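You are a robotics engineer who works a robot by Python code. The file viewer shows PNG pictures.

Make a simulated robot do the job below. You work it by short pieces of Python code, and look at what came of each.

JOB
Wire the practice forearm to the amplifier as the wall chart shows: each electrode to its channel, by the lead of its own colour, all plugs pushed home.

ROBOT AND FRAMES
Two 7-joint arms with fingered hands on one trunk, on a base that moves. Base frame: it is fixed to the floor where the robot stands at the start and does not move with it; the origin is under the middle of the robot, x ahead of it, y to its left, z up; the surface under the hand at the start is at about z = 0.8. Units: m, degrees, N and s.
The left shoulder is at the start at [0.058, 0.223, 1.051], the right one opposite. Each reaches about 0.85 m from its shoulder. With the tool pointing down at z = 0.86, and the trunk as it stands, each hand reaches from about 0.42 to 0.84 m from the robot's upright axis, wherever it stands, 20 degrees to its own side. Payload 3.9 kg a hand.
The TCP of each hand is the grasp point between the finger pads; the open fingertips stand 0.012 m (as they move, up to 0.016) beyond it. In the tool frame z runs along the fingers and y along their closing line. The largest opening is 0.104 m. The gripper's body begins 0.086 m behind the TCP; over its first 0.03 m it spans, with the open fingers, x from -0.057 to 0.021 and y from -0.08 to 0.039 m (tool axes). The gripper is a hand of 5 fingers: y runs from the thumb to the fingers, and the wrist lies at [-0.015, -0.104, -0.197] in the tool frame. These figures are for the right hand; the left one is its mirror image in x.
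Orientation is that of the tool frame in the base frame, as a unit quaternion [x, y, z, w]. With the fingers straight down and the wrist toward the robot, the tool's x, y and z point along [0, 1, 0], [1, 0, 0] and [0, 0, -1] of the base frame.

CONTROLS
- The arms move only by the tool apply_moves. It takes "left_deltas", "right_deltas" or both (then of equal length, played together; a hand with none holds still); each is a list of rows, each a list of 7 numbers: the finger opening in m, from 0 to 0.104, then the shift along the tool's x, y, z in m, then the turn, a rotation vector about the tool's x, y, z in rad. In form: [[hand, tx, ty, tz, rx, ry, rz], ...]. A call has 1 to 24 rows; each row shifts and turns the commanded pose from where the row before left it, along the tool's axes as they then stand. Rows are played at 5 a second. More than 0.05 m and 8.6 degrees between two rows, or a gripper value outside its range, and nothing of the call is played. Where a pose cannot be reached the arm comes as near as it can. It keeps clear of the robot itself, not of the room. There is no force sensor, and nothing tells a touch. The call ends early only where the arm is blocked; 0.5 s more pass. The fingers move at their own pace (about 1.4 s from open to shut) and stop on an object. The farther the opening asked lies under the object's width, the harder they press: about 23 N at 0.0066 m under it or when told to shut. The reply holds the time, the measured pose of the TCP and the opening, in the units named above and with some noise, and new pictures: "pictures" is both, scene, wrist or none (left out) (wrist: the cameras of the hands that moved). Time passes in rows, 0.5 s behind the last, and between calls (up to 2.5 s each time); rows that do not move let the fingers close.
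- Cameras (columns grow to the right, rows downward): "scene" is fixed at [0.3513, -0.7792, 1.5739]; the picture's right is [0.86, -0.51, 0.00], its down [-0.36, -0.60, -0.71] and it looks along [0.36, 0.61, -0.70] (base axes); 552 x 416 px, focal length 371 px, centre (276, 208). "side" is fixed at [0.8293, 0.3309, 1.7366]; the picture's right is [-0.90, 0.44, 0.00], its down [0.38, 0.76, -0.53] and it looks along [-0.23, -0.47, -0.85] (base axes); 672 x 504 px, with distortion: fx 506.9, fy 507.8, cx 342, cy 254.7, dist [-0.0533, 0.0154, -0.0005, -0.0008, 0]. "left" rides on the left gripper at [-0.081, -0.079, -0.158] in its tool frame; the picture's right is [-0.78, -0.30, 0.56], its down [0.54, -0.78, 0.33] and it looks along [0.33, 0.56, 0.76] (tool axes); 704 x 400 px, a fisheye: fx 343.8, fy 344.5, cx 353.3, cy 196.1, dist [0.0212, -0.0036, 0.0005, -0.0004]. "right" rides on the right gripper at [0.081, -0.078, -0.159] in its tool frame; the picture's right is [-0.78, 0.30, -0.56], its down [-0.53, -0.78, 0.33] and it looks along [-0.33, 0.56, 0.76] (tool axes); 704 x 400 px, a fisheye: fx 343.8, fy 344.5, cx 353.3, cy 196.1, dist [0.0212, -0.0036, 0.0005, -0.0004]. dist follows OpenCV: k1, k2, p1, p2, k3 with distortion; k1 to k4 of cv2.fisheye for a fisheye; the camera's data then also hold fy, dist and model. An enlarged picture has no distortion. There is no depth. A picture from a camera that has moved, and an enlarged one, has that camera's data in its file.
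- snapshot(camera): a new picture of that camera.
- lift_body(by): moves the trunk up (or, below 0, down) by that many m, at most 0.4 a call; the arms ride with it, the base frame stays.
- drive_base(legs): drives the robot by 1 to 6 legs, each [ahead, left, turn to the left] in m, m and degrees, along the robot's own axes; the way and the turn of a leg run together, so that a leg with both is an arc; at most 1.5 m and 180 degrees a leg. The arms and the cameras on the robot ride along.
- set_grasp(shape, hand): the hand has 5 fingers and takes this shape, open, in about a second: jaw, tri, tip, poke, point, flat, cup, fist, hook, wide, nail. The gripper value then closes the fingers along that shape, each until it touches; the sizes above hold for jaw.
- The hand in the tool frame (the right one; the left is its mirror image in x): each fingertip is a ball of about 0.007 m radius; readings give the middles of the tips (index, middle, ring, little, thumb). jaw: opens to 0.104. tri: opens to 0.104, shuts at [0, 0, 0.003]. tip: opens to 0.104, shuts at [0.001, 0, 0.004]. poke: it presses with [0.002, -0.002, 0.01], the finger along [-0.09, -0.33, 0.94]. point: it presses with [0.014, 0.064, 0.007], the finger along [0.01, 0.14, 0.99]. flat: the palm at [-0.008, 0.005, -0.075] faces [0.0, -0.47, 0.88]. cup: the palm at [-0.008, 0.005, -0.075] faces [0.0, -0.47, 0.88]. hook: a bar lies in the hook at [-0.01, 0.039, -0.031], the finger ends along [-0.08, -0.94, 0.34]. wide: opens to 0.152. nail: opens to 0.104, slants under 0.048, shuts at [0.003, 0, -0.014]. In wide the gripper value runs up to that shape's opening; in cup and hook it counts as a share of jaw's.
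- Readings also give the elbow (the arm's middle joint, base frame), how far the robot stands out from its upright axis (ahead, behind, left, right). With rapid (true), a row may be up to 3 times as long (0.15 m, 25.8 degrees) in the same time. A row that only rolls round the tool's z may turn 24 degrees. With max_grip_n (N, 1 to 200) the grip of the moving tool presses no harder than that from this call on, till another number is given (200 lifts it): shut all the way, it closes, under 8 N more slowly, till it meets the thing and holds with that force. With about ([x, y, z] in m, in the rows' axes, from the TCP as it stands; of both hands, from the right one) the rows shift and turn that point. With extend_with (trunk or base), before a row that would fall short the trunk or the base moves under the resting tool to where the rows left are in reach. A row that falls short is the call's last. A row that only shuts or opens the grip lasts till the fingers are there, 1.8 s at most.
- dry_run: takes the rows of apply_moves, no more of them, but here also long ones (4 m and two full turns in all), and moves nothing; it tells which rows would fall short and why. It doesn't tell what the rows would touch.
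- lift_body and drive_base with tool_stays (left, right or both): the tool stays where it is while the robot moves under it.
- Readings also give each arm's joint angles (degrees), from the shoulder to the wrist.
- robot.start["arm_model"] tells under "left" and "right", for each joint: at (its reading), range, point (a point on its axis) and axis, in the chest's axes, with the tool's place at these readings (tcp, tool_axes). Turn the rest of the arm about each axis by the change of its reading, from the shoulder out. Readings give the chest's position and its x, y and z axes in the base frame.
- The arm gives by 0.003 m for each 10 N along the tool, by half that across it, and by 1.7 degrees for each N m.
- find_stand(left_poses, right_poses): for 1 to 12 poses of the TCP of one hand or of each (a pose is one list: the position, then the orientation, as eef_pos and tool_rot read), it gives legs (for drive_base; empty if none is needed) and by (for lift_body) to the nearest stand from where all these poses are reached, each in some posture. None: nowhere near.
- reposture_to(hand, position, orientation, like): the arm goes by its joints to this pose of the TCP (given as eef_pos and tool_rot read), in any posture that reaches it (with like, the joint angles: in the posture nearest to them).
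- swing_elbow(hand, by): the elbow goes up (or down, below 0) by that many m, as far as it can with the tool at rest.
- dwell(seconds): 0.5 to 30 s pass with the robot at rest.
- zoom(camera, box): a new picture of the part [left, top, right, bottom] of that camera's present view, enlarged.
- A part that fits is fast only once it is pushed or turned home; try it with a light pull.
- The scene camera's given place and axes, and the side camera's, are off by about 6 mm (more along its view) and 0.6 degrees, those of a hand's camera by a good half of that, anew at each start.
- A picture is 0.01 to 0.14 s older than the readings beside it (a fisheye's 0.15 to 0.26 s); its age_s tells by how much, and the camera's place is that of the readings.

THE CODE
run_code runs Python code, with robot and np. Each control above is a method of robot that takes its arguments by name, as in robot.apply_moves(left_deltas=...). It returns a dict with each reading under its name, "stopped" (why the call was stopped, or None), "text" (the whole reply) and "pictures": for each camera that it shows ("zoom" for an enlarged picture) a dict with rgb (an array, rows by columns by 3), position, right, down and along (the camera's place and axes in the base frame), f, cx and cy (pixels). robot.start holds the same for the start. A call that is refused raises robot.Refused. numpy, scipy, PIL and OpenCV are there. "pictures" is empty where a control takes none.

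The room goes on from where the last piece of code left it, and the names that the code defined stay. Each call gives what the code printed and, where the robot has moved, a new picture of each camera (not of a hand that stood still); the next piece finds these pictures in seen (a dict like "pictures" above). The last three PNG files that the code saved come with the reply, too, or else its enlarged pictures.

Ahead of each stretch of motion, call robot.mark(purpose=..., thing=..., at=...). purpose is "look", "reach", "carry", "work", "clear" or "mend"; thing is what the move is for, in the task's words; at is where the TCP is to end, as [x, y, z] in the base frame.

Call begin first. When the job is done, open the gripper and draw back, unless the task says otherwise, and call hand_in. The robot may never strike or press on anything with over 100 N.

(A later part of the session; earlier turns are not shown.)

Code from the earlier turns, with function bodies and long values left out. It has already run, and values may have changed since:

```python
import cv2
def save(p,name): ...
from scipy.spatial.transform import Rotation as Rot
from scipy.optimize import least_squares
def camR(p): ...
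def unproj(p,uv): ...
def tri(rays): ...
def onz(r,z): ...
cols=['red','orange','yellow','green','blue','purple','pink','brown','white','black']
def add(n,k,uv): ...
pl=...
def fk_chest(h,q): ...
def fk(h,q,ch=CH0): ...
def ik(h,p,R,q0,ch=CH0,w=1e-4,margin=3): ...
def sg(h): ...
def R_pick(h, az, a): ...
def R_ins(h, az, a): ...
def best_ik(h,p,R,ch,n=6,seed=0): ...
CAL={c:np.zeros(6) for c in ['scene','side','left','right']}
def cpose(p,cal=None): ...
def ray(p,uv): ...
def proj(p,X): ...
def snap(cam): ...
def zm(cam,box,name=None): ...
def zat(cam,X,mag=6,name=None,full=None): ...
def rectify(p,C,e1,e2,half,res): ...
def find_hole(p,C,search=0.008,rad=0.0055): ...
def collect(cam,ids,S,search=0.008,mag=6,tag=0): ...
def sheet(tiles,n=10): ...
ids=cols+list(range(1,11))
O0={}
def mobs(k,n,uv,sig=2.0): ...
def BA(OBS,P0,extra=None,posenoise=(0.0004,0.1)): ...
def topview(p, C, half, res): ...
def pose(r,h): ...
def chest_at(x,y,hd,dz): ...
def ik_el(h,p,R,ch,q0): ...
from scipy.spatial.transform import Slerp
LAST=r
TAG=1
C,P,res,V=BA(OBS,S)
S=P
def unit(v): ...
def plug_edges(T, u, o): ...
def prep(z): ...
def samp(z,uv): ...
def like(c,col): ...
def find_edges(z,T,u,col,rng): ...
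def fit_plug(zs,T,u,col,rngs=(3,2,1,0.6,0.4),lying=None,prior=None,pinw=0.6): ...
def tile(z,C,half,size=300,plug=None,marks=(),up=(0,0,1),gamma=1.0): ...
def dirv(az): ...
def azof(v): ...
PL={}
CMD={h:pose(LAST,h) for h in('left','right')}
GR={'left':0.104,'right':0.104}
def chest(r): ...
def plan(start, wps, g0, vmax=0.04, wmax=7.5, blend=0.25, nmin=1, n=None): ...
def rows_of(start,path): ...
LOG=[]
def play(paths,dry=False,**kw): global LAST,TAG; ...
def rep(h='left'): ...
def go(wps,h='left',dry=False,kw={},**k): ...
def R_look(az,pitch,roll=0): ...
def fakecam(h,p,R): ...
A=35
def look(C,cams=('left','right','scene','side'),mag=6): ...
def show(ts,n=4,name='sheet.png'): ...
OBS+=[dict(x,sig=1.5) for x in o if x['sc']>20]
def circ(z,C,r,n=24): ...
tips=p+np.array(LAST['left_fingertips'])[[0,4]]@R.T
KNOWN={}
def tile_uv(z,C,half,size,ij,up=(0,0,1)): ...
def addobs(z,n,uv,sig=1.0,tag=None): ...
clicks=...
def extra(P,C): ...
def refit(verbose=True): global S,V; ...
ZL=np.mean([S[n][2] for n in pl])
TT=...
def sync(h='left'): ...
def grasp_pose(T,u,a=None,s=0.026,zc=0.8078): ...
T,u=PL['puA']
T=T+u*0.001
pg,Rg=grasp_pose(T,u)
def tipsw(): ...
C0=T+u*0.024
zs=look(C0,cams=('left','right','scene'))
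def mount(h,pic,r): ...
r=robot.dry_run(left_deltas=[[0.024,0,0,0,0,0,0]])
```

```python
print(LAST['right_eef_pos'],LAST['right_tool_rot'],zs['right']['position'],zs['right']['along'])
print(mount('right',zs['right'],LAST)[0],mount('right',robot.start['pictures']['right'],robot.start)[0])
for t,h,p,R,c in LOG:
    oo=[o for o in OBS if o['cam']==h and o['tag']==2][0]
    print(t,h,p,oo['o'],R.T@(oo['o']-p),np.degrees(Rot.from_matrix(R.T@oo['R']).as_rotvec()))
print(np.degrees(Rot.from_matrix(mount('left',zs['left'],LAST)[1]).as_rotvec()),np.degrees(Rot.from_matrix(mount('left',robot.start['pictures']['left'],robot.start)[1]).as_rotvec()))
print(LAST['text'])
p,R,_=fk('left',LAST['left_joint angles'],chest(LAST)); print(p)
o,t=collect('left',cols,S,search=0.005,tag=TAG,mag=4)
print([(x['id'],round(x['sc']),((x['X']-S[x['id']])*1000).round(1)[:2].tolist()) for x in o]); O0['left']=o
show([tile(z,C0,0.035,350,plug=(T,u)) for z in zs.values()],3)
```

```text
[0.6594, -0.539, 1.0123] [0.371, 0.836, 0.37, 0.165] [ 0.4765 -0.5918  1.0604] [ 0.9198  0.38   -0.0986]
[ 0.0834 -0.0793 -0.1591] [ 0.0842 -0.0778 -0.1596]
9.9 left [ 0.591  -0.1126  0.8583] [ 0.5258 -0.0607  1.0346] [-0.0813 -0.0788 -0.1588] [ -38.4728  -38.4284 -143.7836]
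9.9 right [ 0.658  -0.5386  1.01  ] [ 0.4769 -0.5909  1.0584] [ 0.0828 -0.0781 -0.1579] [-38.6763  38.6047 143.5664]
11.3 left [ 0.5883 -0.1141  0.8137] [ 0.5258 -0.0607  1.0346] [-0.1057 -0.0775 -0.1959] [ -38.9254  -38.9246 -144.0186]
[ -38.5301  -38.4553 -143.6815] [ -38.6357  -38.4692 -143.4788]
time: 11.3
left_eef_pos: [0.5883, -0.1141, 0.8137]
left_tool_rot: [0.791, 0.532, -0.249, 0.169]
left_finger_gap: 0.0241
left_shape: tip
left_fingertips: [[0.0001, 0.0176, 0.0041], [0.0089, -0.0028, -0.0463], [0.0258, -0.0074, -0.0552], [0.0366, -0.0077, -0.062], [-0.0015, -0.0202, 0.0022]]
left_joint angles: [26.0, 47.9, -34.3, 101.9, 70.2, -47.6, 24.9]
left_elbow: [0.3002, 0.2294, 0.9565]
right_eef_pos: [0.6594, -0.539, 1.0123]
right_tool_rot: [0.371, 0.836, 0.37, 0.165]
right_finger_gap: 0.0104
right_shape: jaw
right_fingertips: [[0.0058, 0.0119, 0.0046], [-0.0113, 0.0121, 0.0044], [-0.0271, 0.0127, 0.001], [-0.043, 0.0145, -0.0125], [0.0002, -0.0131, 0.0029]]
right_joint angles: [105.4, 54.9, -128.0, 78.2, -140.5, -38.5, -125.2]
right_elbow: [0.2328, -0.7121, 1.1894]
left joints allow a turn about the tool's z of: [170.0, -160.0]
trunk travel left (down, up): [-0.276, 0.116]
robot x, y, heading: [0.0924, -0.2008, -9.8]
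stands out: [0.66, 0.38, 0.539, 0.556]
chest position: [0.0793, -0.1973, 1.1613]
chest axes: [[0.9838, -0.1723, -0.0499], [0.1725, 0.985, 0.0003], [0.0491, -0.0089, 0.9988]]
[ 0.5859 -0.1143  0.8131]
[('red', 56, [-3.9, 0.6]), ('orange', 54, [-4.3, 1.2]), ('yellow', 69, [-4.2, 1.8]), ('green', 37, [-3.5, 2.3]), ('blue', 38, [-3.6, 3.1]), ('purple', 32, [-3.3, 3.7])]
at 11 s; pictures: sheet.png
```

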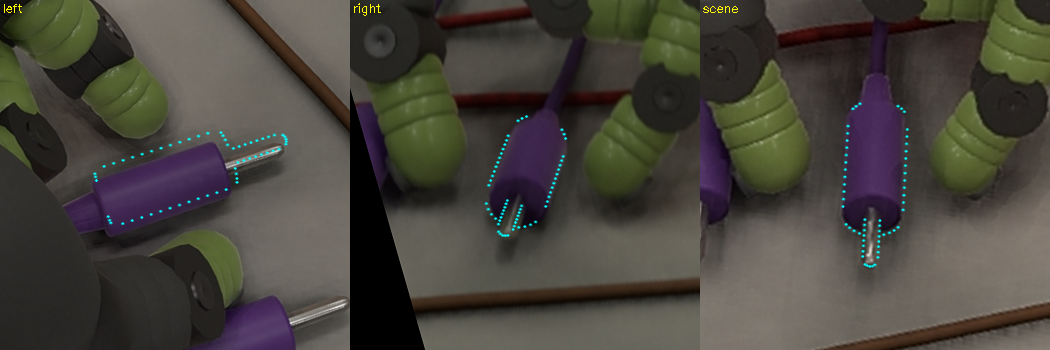

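```python
Sx={n:S[n]+[-0.0035,0.002,0] for n in ids}
ol,t=collect('left',cols,Sx,search=0.004,tag=TAG,mag=4)
orr,t2=collect('right',ids,S,search=0.004,tag=TAG)
print([(x['id'],round(x['sc']),((x['X']-S[x['id']])*1000).round(1)[:2].tolist()) for x in ol])
print([(x['id'],round(x['sc']),((x['X']-S[x['id']])*1000).round(1)[:2].tolist()) for x in orr])
fl=snap('left'); TT=[]; ZZ={}
for n in ['puB','orA','orB','whiteA','blA','blB','brA','greenB']:
    u_,v_=proj(fl,S[n])
    if 10<u_<694 and 10<v_<390:
        z=zat('left',S[n],5,full=fl); ZZ[n]=z; im=tile(z,S[n],0.012,240,marks=[S[n]]); cv2.putText(im,n,(2,30),0,0.4,(255,255,0),1); TT.append(im)
show(TT,4)
```

```text
[('red', 54, [-4.0, 0.6]), ('orange', 52, [-4.4, 1.1]), ('yellow', 67, [-4.4, 1.7]), ('green', 36, [-3.6, 2.2]), ('blue', 35, [-3.7, 3.3]), ('purple', 29, [-3.4, 3.6])]
[('red', 15, [0.9, -2.0]), ('orange', 25, [0.6, -1.8]), ('yellow', 38, [0.6, -1.8]), ('green', 17, [1.0, -1.9]), ('blue', 24, [0.4, -1.6]), ('purple', 25, [0.9, -1.8]), ('pink', 48, [0.5, -1.8]), ('brown', 39, [0.2, -1.9]), ('white', 89, [0.5, -1.5]), ('black', 61, [0.1, -1.8]), (1, 8, [-3.6, 1.7]), (2, 9, [-3.6, 1.7]), (3, 10, [-3.5, 1.9]), (4, 10, [0.1, -1.5]), (5, 12, [0.2, -1.4]), (6, 15, [1.1, -2.0]), (7, 17, [0.9, -2.2]), (8, 19, [-0.0, -1.6]), (9, 21, [0.9, -2.0]), (10, 24, [-0.0, -1.6])]
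at 11 s; pictures: sheet.png
```

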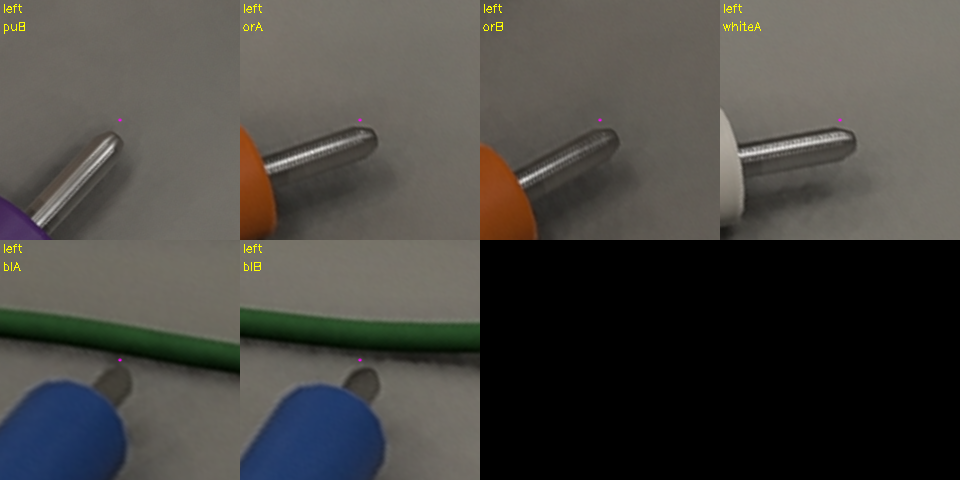

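```python
def grip(g,h='left',n=1,**kw): return play({h:[(CMD[h][0],CMD[h][1],g)]*n},**kw)
r=grip(0.0); print(r['left_fingertips'],r['right_eef_pos'],r['chest position'],r['chest axes'][0])
zs=look(C0,cams=('left','right','scene')); print(mount('left',zs['left'],LAST)[0],zs['right']['position']); print(tipsw())
show([tile(z,C0,0.035,350,marks=[tipsw()],plug=(T,u)) for z in zs.values()],3)
```

```text
left t 13.1 p [ 0.588  -0.1147  0.8134] err mm [-2.1  0.1  2.3] deg [-0.14  0.03  0.46] gap 0.0042 q [ 26  48 -34 102  70 -48  25] elbow [0.3  0.23 0.96]
[[-0.0024, 0.0083, 0.004], [0.0092, -0.003, -0.0535], [0.025, -0.007, -0.0604], [0.0357, -0.0077, -0.0672], [-0.0004, -0.0091, 0.0023]] [0.6592, -0.5391, 1.0123] [0.0789, -0.1983, 1.1614] [0.9838, -0.1723, -0.0498]
[-0.0811 -0.0789 -0.1573] [ 0.4762 -0.5918  1.0603]
[[ 0.5941 -0.1218  0.8115]
 [ 0.5789 -0.1128  0.8117]]
at 13 s; pictures: scene, left, side, sheet.png
```

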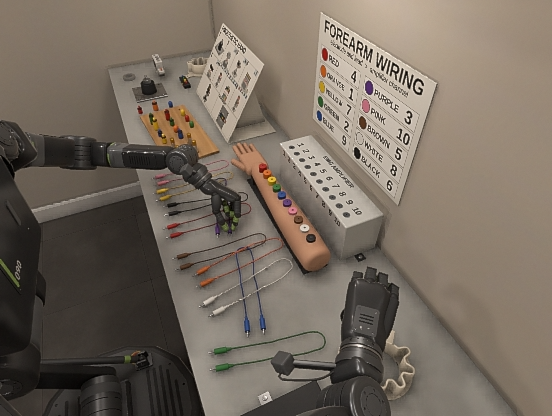

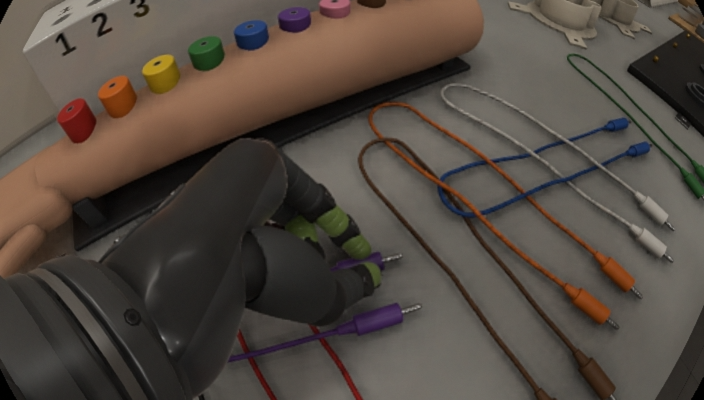

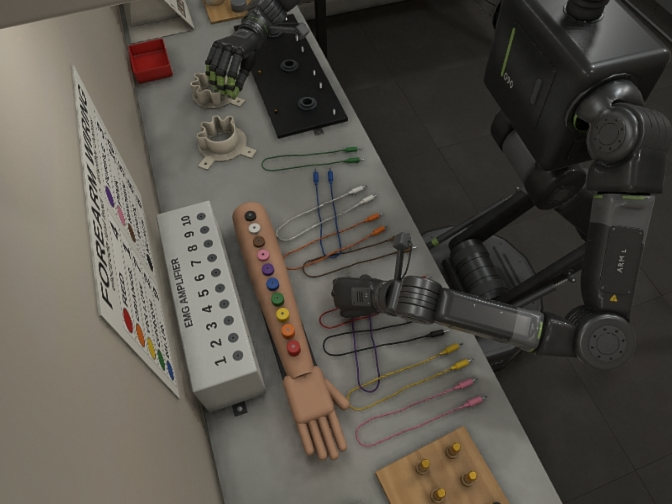

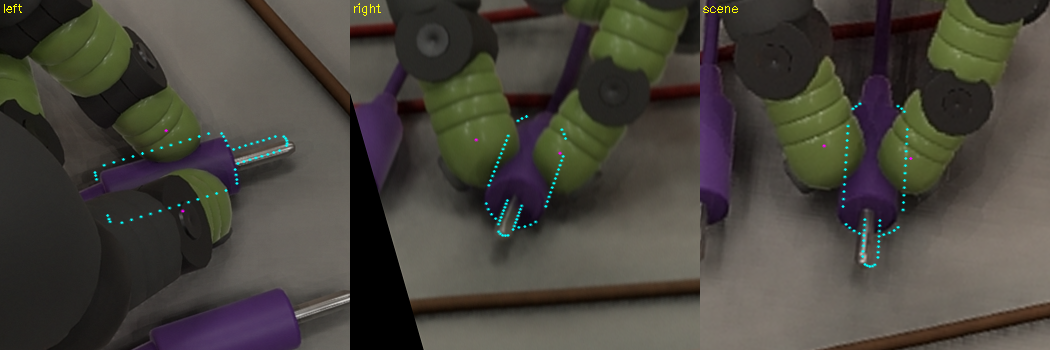

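```python
tw=tipsw()
show([tile(z,C0,0.022,440,marks=[circ(z,t,0.007) for t in tw]+[tw],gamma=0.7) for z in zs.values()],3)
```

```text
at 13 s; pictures: sheet.png
```

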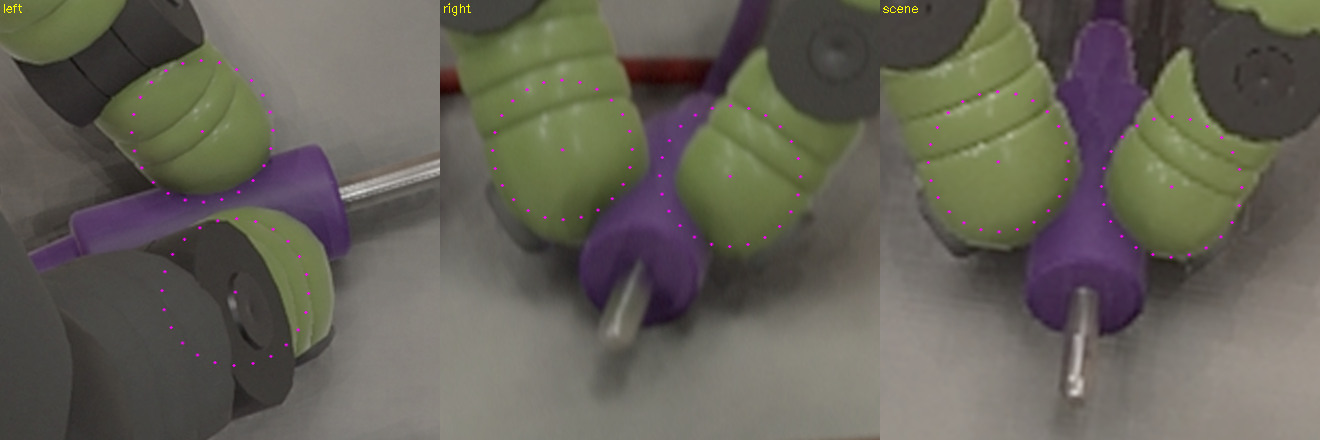

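```python
robot.mark(purpose='mend',thing='purple lead, first plug: pinch lower',at=(CMD['left'][0]+[0,0,-0.0045]).round(3).tolist())
p0,R0=CMD['left']
r=play({'left':[(p0,R0,0.021),(p0+[0.0005,0,-0.002],R0,0.021),(p0+[0.001,0,-0.0045],R0,0.021),(p0+[0.001,0,-0.0045],R0,0.021)]})
print(r['left_fingertips'],r['right_eef_pos']); tw=tipsw(); print(tw)
zs=look(C0,cams=('left','right','scene')); print(mount('left',zs['left'],LAST)[0],zs['right']['position'])
show([tile(z,C0,0.03,400,marks=[circ(z,t,0.007) for t in tw]+[tw],gamma=0.7) for z in zs.values()],3)
```

```text
left t 15.3 p [ 0.5909 -0.1145  0.81  ] err mm [-0.2  0.3  3.4] deg [-0.25  0.    0.05] gap 0.0187 q [ 26  48 -34 101  71 -48  23] elbow [0.3  0.23 0.96]
[[-0.0011, 0.0124, 0.0033], [0.0083, -0.0039, -0.0522], [0.0252, -0.0065, -0.0593], [0.0369, -0.0079, -0.0649], [-0.0019, -0.0132, 0.0017]] [0.659, -0.5393, 1.0122]
[[ 0.6013 -0.1218  0.808 ]
 [ 0.5777 -0.1118  0.8097]]
[-0.0816 -0.0797 -0.1593] [ 0.4761 -0.592   1.0603]
at 15 s; pictures: scene, left, side, sheet.png
```

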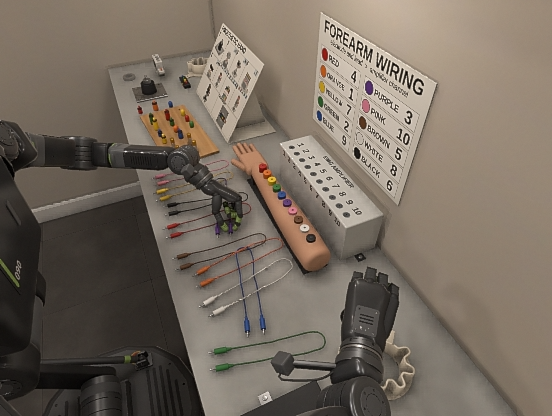

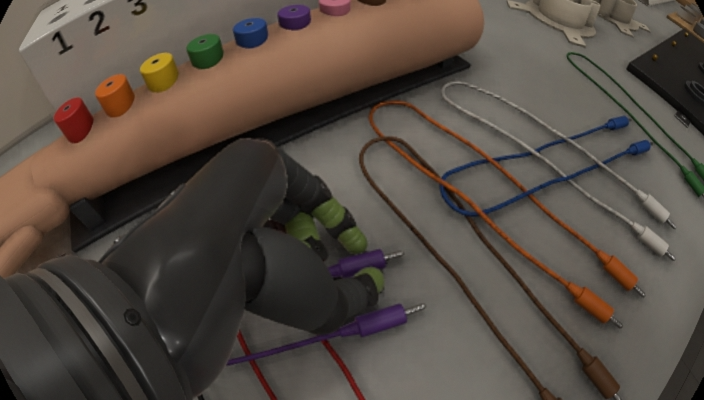

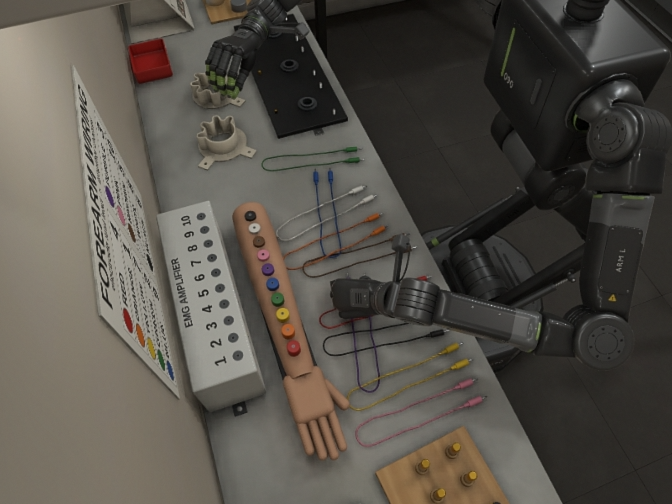

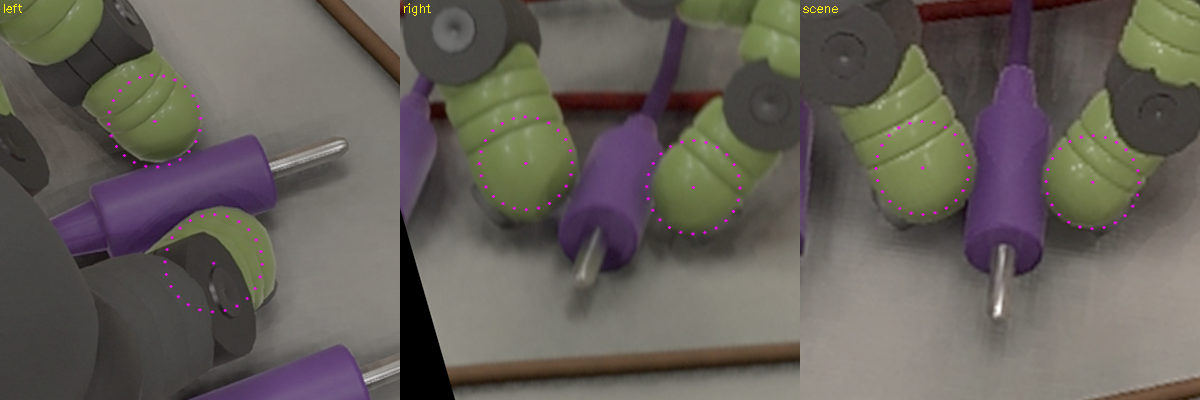

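```python
robot.mark(purpose='reach',thing='purple lead, first plug',at=CMD['left'][0].round(3).tolist())
r=grip(0.0,max_grip_n=15)
print(r['left_fingertips'],r['right_eef_pos']); tw=tipsw(); print(tw)
zs=look(C0,cams=('left','right','scene')); print(mount('left',zs['left'],LAST)[0],zs['right']['position'])
show([tile(z,C0,0.022,400,marks=[circ(z,t,0.007) for t in tw]+[tw],gamma=0.7) for z in zs.values()],3)
```

```text
left t 16.3 p [ 0.5907 -0.1139  0.8103] err mm [-0.4  0.9  3.7] deg [-0.31  0.09  0.03] gap 0.0131 q [ 26  48 -34 101  71 -48  23] elbow [0.3  0.23 0.96]
[[-0.0015, 0.0097, 0.0031], [0.0075, -0.0043, -0.0565], [0.0248, -0.0058, -0.0625], [0.0363, -0.0072, -0.068], [-0.0025, -0.0101, 0.002]] [0.659, -0.5387, 1.0124]
[[ 0.5985 -0.1204  0.8086]
 [ 0.5801 -0.113   0.8101]]
[-0.0816 -0.0798 -0.1586] [ 0.4761 -0.5916  1.0605]
at 16 s; pictures: scene, left, side, sheet.png
```

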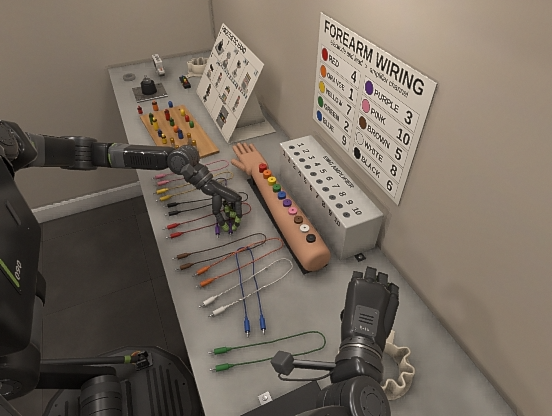

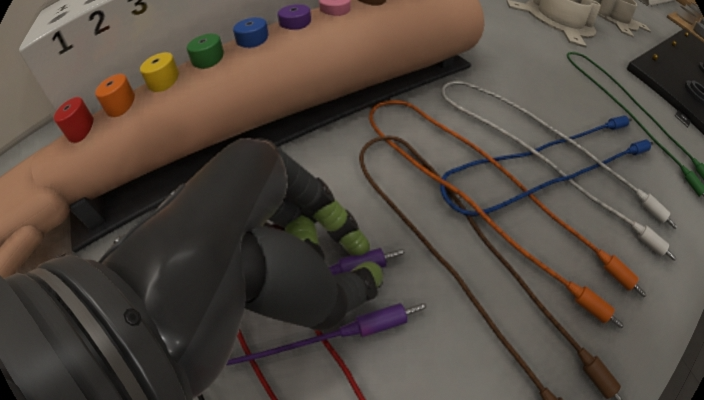

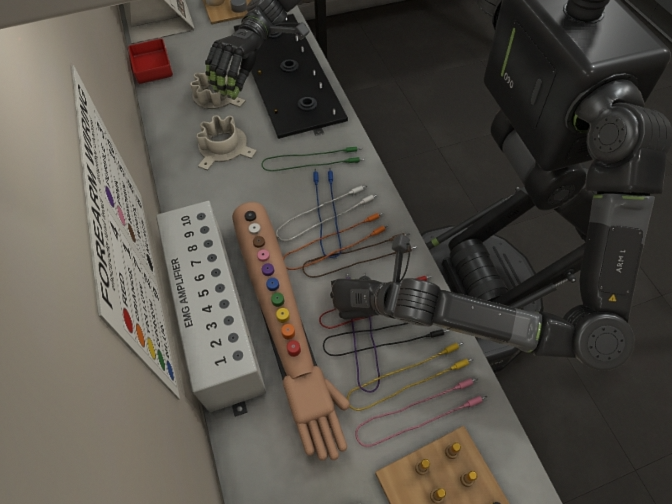

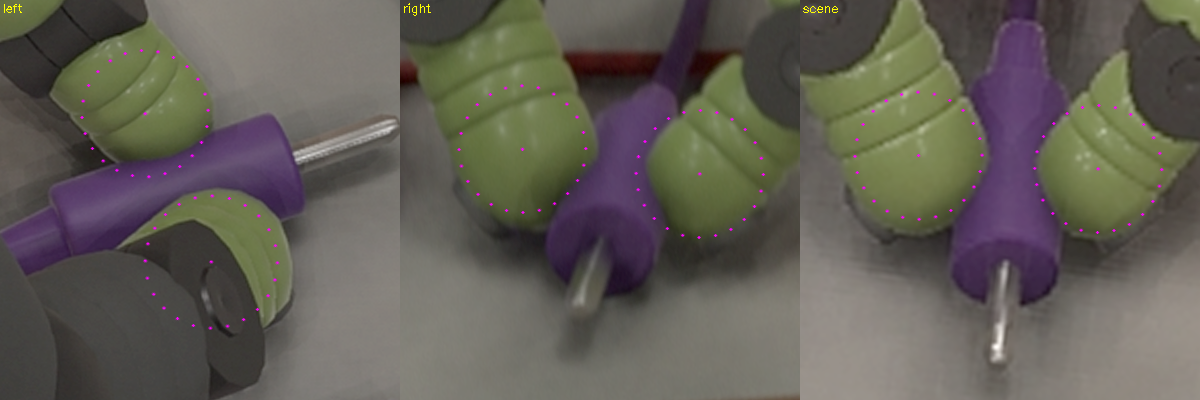

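```python
robot.mark(purpose='carry',thing='purple lead, first plug to the purple electrode',at=(S['purple']+[0,0,0.016]).round(3).tolist())
p0,R0=CMD['left']
r=play({'left':[(p0+[0,0,dz],R0,0.0) for dz in (0.005,0.012,0.021,0.031,0.039)]})
print(r['left_fingertips'],r['right_eef_pos']); tw=tipsw(); print(tw)
C1=tw.mean(0)
zs=look(C1,cams=('left','right','scene')); print(mount('left',zs['left'],LAST)[0],zs['right']['position'])
show([tile(z,C1,0.035,400,marks=[tw],gamma=0.8) for z in zs.values()],3)
```

```text
left t 17.7 p [ 0.5903 -0.1148  0.8455] err mm [-0.8  0.  -0.1] deg [ 0.04  0.16 -0.1 ] gap 0.0086 q [ 29  49 -33 105  71 -52  28] elbow [0.31 0.24 0.97]
[[-0.0005, 0.0107, 0.0036], [0.0085, -0.002, -0.0597], [0.0251, -0.0044, -0.0658], [0.0374, -0.006, -0.0696], [-0.0007, -0.0096, 0.0016]] [0.6596, -0.5391, 1.0121]
[[ 0.5992 -0.1212  0.8428]
 [ 0.5809 -0.1125  0.8446]]
[-0.0799 -0.08   -0.159 ] [ 0.4768 -0.5918  1.0602]
at 18 s; pictures: scene, left, side, sheet.png
```

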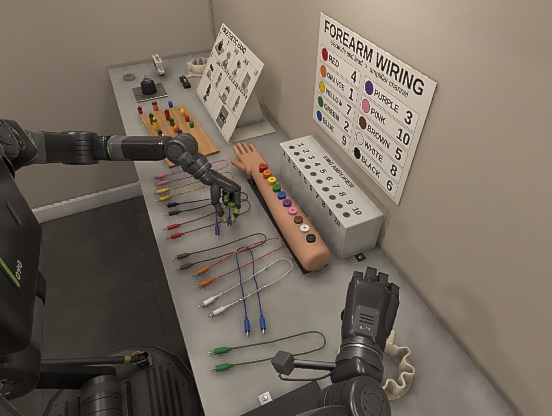

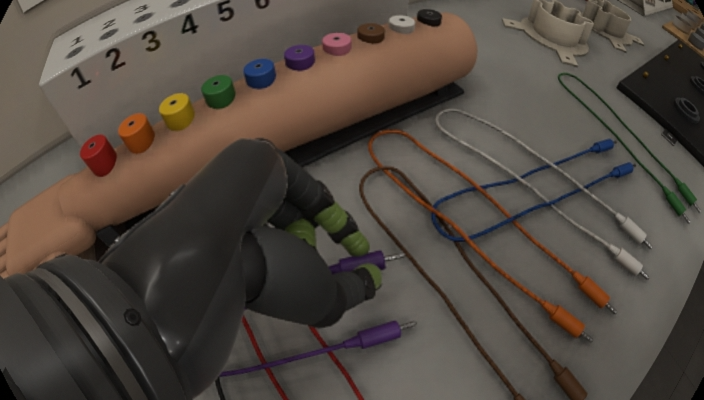

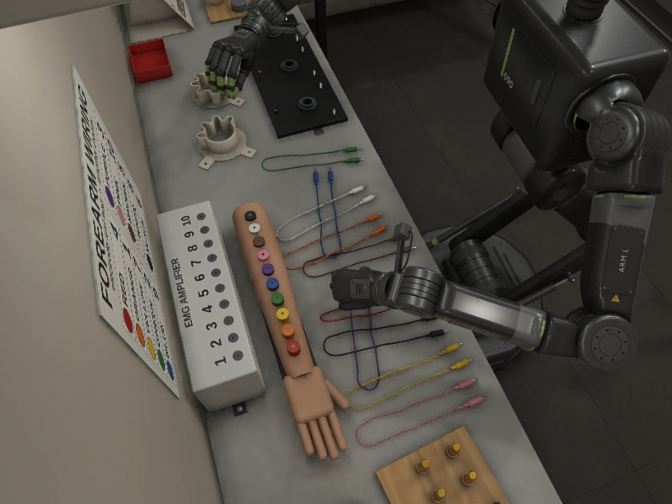

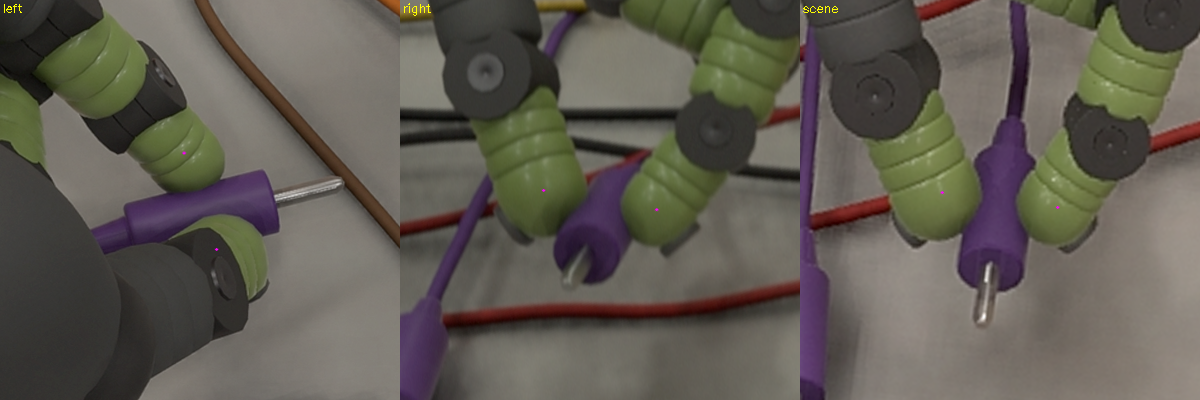

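```python
def shift_view(z,dX):
    # take the camera to stand dX (base frame) from where it was reported
    z['position']=np.array(z['position'],float)+dX
def fit_plug(zs,T,u,col,rngs=(3,2,1,0.6,0.4),lying=None,prior=None,pinw=0.6,voff=None):
    # voff: sigma (mm) of a free picture shift per view
    T=np.array(T,float);u=unit(u); nv=len(zs); off=np.zeros((nv,3))
    B=[]
    for z in zs:
        v=unit(T-cpose(z)[0]); a=unit(np.cross(v,[0.1,0.2,1])); B.append(np.array([a,np.cross(v,a)]))
    o2=np.zeros((nv,2))
    for rng in rngs:
        E=[find_edges(z,T+off[i],u,col,rng) for i,z in enumerate(zs)]
        e1=unit(np.cross(u,[0.3,0.5,0.8]));e2=np.cross(u,e1); C0=T+u*0.027
        def un(x):
            uu=unit(u+e1*x[3]*0.05+e2*x[4]*0.05); return C0+x[:3]*0.001-uu*0.027,uu
        def f(x):
            TT,uu=un(x); r=[]; oo=x[5:].reshape(nv,2)
            for i,(z,(q,d,w,ppm,K)) in enumerate(zip(zs,E)):
                Pp,_,_=plug_edges(TT+oo[i]@B[i]*0.001,uu,cpose(z)[0]); ww=w*np.where((K==1)|(K==3),pinw if rng<=1 else 0.1,1)
                r.append(((proj(z,Pp)-q)*d).sum(1)/ppm*ww*z.get('w',1))
                r.append(oo[i]*0.1/(1e-3 if voff is None else voff[i]))
            r.append(x[:5]*0.01)
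            if lying is not None: r.append(np.repeat(np.array([TT[2]+uu[2]*0.027-lying,uu[2]*0.03])*1000*0.5,10))
            if prior is not None: r.append(prior(TT,uu))
            return np.concatenate(r)
        s=least_squares(f,np.r_[np.zeros(5),o2.ravel()],loss='cauchy',f_scale=max(0.12,rng*0.3)); T,u=un(s.x); o2=s.x[5:].reshape(nv,2)
        off=np.array([o2[i]@B[i]*0.001 for i in range(nv)])
    q=[]
    for i,z in enumerate(zs):
        z['off']=off[i]
        qq,d,w,ppm,K=find_edges(z,T+off[i],u,col,0.8); Pp,_,_=plug_edges(T+off[i],u,cpose(z)[0]); r=((proj(z,Pp)-qq)*d).sum(1)/ppm
        q.append([int(((np.abs(r)<0.3)&(w>0.3)&(K==k)).sum()) for k in range(4)])
    return T,u,q
def clickrays(zs,C,half,size,cl):
    return tri([ray(zs[c],tile_uv(zs[c],C,half,size,ij)) for c,ij in cl.items()])
Tt,e=clickrays(zs,C1,0.035,400,{'left':(343,182),'right':(168,285),'scene':(183,325)}); print(Tt,e)
Tb,e=clickrays(zs,C1,0.035,400,{'left':(270,201),'right':(188,249),'scene':(190,268)}); print(Tb,e,np.linalg.norm(Tb-Tt),unit(Tb-Tt))
zz=list(zs.values())
T,u,q=fit_plug(zz,Tt,unit(Tb-Tt),'purple',rngs=(2,1.5,1,0.6,0.4),voff=(1.5,0.7,0.2)); print(T,u,q,[z['off']*1000 for z in zz])
p,R=pose(LAST,'left'); print('tool',R.T@(T-p),R.T@u)
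show([tile(z,T+u*0.02,0.028,400,plug=(T+z['off'],u),gamma=0.8) for z in zz],3)
```

```text
[ 0.5783 -0.1402  0.839 ] [np.float64(0.0011778450305738803), np.float64(0.0009645066630344874), np.float64(0.0002925870854293755)]
[ 0.5843 -0.1278  0.8392] [np.float64(0.0012354252169273655), np.float64(0.001260989374233888), np.float64(2.5875887950173962e-05)] 0.01385380479839194 [0.4348 0.9005 0.0117]
[ 0.5793 -0.1382  0.8392] [ 0.4373  0.8953 -0.0848] [[6, 2, 9, 4], [8, 12, 4, 2], [4, 12, 9, 4]] [array([-1.6569, -1.5202,  0.1902]), array([ 0.7143, -0.1056,  0.0984]), array([-0.0172, -0.0078, -0.0122])]
tool [-0.0175 -0.0012  0.02  ] [ 0.863   0.061  -0.5014]
at 18 s; pictures: sheet.png
```

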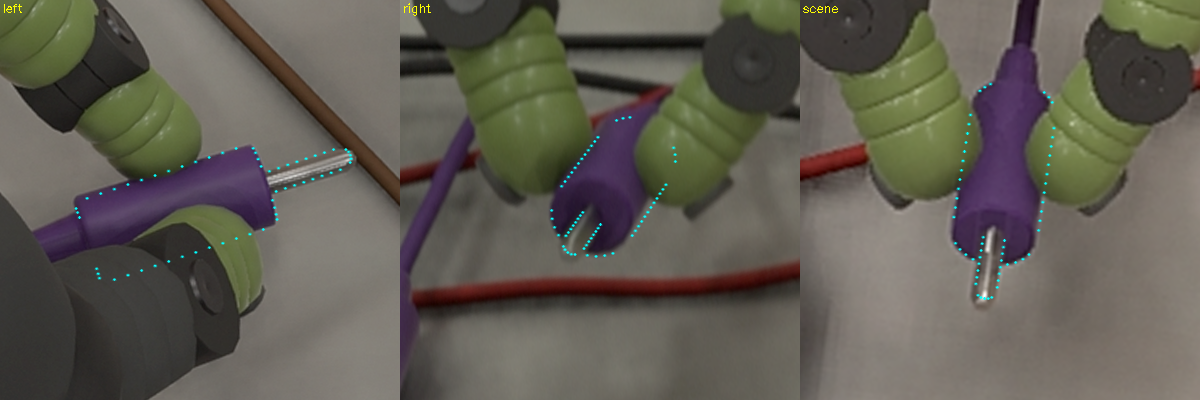

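```python
LP=0.014; RP=0.0016
T,u,q=fit_plug(zz,T-u*0.001,u,'purple',rngs=(1,0.6,0.4),voff=(1.5,0.7,0.2)); print(q,[z['off']*1000 for z in zz])
HT,HU=R.T@(T-p),R.T@u; print(HT,HU)
def align(R,ut,target=(0,0,1.)):
    a=R@ut; t=np.array(target,float); ax=np.cross(a,t); s=np.linalg.norm(ax)
    return (Rot.from_rotvec(ax/max(s,1e-9)*np.arctan2(s,a@t)).as_matrix())@R
def ins_pose(X,hgt,az=-6.5,ht=None,hu=None):
    ht=HT if ht is None else ht; hu=HU if hu is None else hu
    a=np.degrees(np.arctan2(-hu[2],hu[0])); R=align(R_ins('left',az,a),hu)
    return np.asarray(X)+[0,0,hgt]-R@ht,R
def mixR(R0,R1,f): return Slerp([0,1],Rot.from_matrix(np.array([R0,R1])))(f).as_matrix()
def still(path,k=2): return path+[path[-1]]*k
sync(); p0,R0=CMD['left']; p1,R1=ins_pose(S['purple'],0.008); print(p1)
wps=[(p0+[0.02,-0.01,0.075],mixR(R0,R1,0.3)),(p1+[-0.02,0.008,0.035],mixR(R0,R1,0.85)),(p1,R1)]
path=still(plan(CMD['left'],wps,0.0,vmax=0.025,wmax=7.5),1); print(len(path))
play({'left':path},dry=True)
```

```text
[[6, 5, 8, 4], [13, 2, 7, 4], [4, 11, 14, 2]] [array([ -4.4605, -25.025 ,   9.3202]), array([-0.9882,  5.0733, 10.0662]), array([ 0.0136, -0.0123, -0.0065])]
[ 0.0103 -0.0021  0.0263] [ 0.8584  0.0556 -0.5099]
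[ 0.7079 -0.1752  0.9031]
18
every row is in reach
left fingertips at the last pose, as now bent (base frame): [[0.709, -0.186, 0.901], [0.662, -0.165, 0.94], [0.665, -0.162, 0.958], [0.668, -0.16, 0.971], [0.711, -0.165, 0.9]]
at 18 s; pictures: scene, side
```

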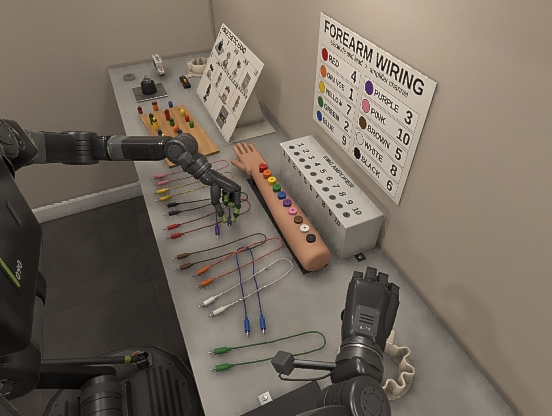

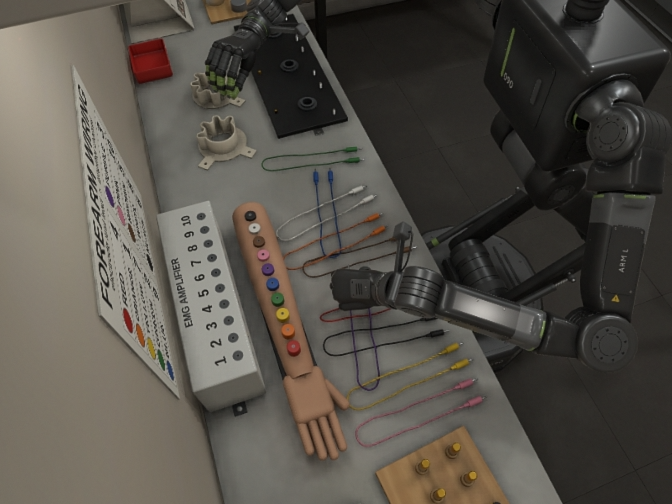

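```python
def fit_plug(zs,T,u,col,rngs=(3,2,1,0.6,0.4),lying=None,prior=None,pinw=0.6,voff=None,off0=None):
    T=np.array(T,float);u=unit(u); nv=len(zs); Tini=T.copy(); uini=u.copy()
    B=[]
    for z in zs:
        v=unit(T-cpose(z)[0]); a=unit(np.cross(v,[0.1,0.2,1])); B.append(np.array([a,np.cross(v,a)]))
    o2=np.zeros((nv,2)) if off0 is None else np.array([B[i]@off0[i]*1000 for i in range(nv)])
    off=np.array([o2[i]@B[i]*0.001 for i in range(nv)])
    for rng in rngs:
        E=[find_edges(z,T+off[i],u,col,rng) for i,z in enumerate(zs)]
        e1=unit(np.cross(u,[0.3,0.5,0.8]));e2=np.cross(u,e1); C0=T+u*0.027; cs=max(0.12,rng*0.3)
        def un(x):
            uu=unit(u+e1*x[3]*0.05+e2*x[4]*0.05); return C0+x[:3]*0.001-uu*0.027,uu
        def f(x):
            TT,uu=un(x); r=[]; oo=x[5:].reshape(nv,2)
            for i,(z,(q,d,w,ppm,K)) in enumerate(zip(zs,E)):
                Pp,_,_=plug_edges(TT+oo[i]@B[i]*0.001,uu,cpose(z)[0]); ww=w*np.where((K==1)|(K==3),pinw if rng<=1 else 0.2,1)
                e=((proj(z,Pp)-q)*d).sum(1)/ppm
                r.append(np.sign(e)*np.sqrt(np.log1p((e/cs)**2))*ww*z.get('w',1)*0.7)
                r.append(oo[i]/(1e-2 if voff is None else voff[i]))
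            r.append((TT-Tini)/0.01); r.append((uu-uini)/0.3)
            if lying is not None: r.append(np.array([(TT[2]+uu[2]*0.027-lying)/0.0003,uu[2]/0.01]))
            if prior is not None: r.append(prior(TT,uu))
            return np.concatenate(r)
        s=least_squares(f,np.r_[np.zeros(5),o2.ravel()],diff_step=None,x_scale=1.0); T,u=un(s.x); o2=s.x[5:].reshape(nv,2)
        off=np.array([o2[i]@B[i]*0.001 for i in range(nv)])
    q=[]
    for i,z in enumerate(zs):
        z['off']=off[i]
        qq,d,w,ppm,K=find_edges(z,T+off[i],u,col,0.8); Pp,_,_=plug_edges(T+off[i],u,cpose(z)[0]); r=((proj(z,Pp)-qq)*d).sum(1)/ppm
        q.append([int(((np.abs(r)<0.3)&(w>0.3)&(K==k)).sum()) for k in range(4)])
    return T,u,q
T,u,q=fit_plug(zz,Tt,unit(Tb-Tt),'purple',rngs=(2.5,1.5,1,0.6,0.4),voff=(1.2,0.7,0.2)); print(q,[z['off']*1000 for z in zz])
def sethand(T,u):
    global HT,HU
    p,R=pose(LAST,'left'); ht,hu=R.T@(T-p),R.T@u; c=np.array([0,0,0.004]); s=(c-ht)@hu; dd=np.linalg.norm(ht+hu*s-c)
    print('in hand',(ht*1000).round(1),hu.round(3),'lean %.1f'%np.degrees(np.arctan2(-hu[2],hu[0])),'pinch at %.1f off %.1f'%(s*1000,dd*1000))
    assert 0.016<s<0.038 and dd<0.007
    HT,HU=ht,hu
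sethand(T,u)
show([tile(z,T+u*0.02,0.028,300,plug=(T+z['off'],u),gamma=0.8) for z in zz],3,'a.png')
sync(); p0,R0=CMD['left']; p1,R1=ins_pose(S['purple'],0.008); print(p1)
wps=[(p0+[0.02,-0.01,0.075],mixR(R0,R1,0.3)),(p1+[-0.02,0.008,0.035],mixR(R0,R1,0.85)),(p1,R1)]
r=play({'left':still(plan(CMD['left'],wps,0.0,vmax=0.025,wmax=7.5),1)})
C1=S['purple']+[0,0,0.025]; zs=look(C1); p,R=pose(LAST,'left')
show([tile(z,C1,0.04,400,plug=(p+R@HT,R@HU),marks=[S['purple']],gamma=0.8) for z in zs.values()],2)
```

```text
[[9, 8, 10, 2], [6, 1, 8, 4], [5, 11, 11, 2]] [array([-1.6801, -0.3489, -0.3177]), array([ 0.5905, -0.135 , -0.017 ]), array([-0.0035,  0.0211,  0.0173])]
in hand [-19.7  -1.5  20. ] [ 0.858  0.088 -0.506] lean 30.5 pinch at 25.2 off 3.9
[ 0.7287 -0.1748  0.9256]
left t 22.2 p [ 0.7293 -0.1739  0.9265] err mm [0.6 0.9 0.9] deg [-0.28  0.11  0.29] gap 0.0001 q [ 53  44 -57  98  52 -27 -54] elbow [0.39 0.19 1.01]
at 26 s; pictures: scene, left, side, a.png, sheet.png
```

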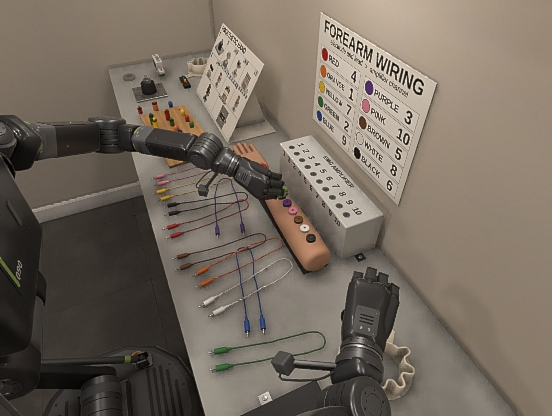

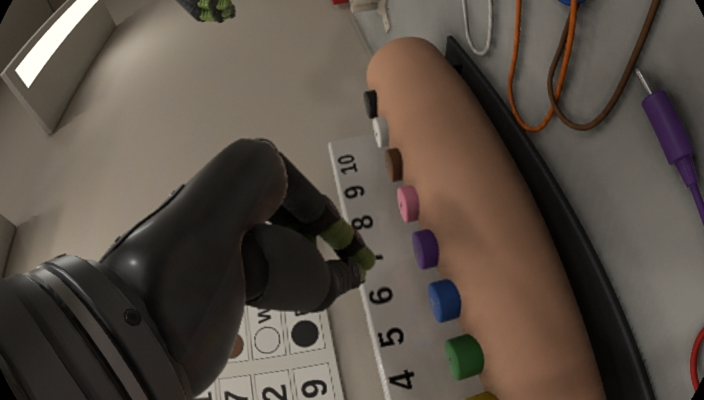

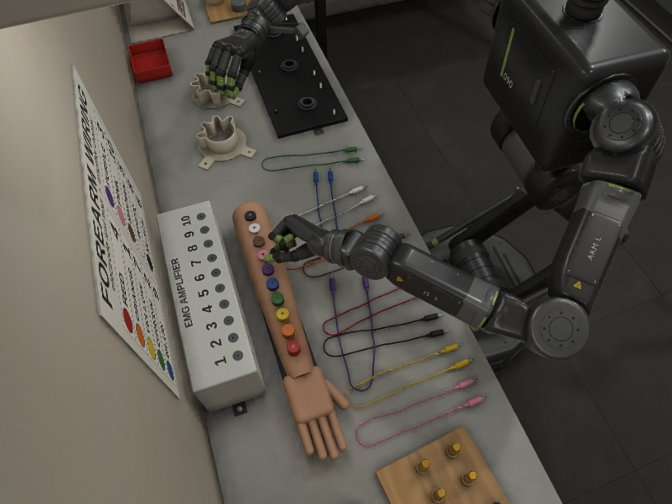

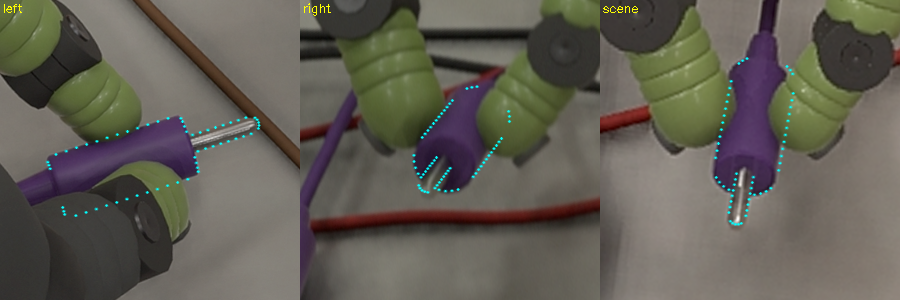

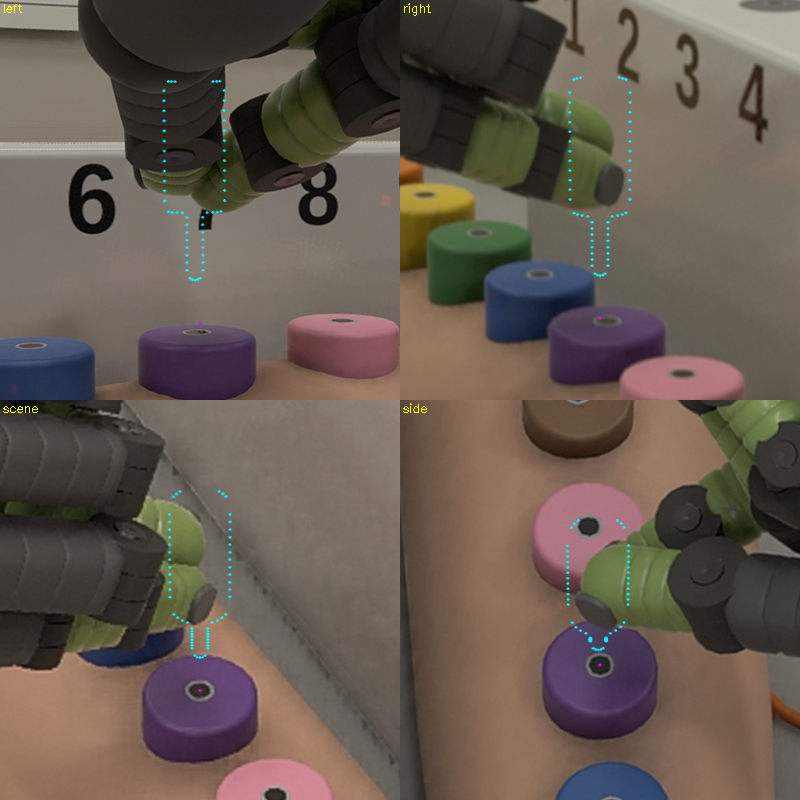

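```python
robot.mark(purpose='mend',thing='purple lead, first plug: pick up again with the nail pinch',at=[0.63,-0.11,0.82])
print(LAST['left_fingertips'])
o,t=collect('left',cols,S,search=0.012,tag=TAG,mag=4); print([(x['id'],round(x['sc']),((x['X']-S[x['id']])*1000).round(1)[:2].tolist()) for x in o])
r=robot.set_grasp(shape='nail',hand='left'); LAST=r; TAG+=1; GR['left']=0.104; rep(); print(r['left_fingertips'])
fs=snap('side'); X=onz(ray(fs,(333,285)),ZL); print(X)
zs=look(X,cams=('left','right','scene','side'))
show([tile(z,X,0.045,300,gamma=0.8) for z in zs.values()],4)
```

```text
[[-0.0023, 0.0043, 0.0037], [0.0085, -0.0041, -0.0502], [0.0248, -0.0066, -0.0599], [0.0354, -0.0072, -0.0654], [0.0021, -0.0061, 0.0043]]
[('green', 52, [-8.8, 2.2]), ('blue', 48, [-8.3, 3.7]), ('purple', 29, [-7.9, 5.3]), ('pink', 52, [-7.8, 6.7]), ('brown', 33, [-7.8, 8.4]), ('white', 73, [-7.1, 9.4]), ('black', 26, [-6.4, 10.1])]
left t 30.4 p [ 0.7292 -0.1739  0.9266] err mm [0.5 0.9 1. ] deg [-0.28  0.11  0.29] gap 0.0936 q [ 53  44 -57  98  52 -27 -54] elbow [0.39 0.19 1.01]
[[-0.0006, 0.0553, 0.0033], [0.0075, -0.0042, -0.0479], [0.0253, -0.0073, -0.0547], [0.0369, -0.0075, -0.0617], [0.0003, -0.057, 0.0021]]
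[ 0.6191 -0.1292  0.8057]
at 35 s; pictures: scene, left, side, sheet.png
```

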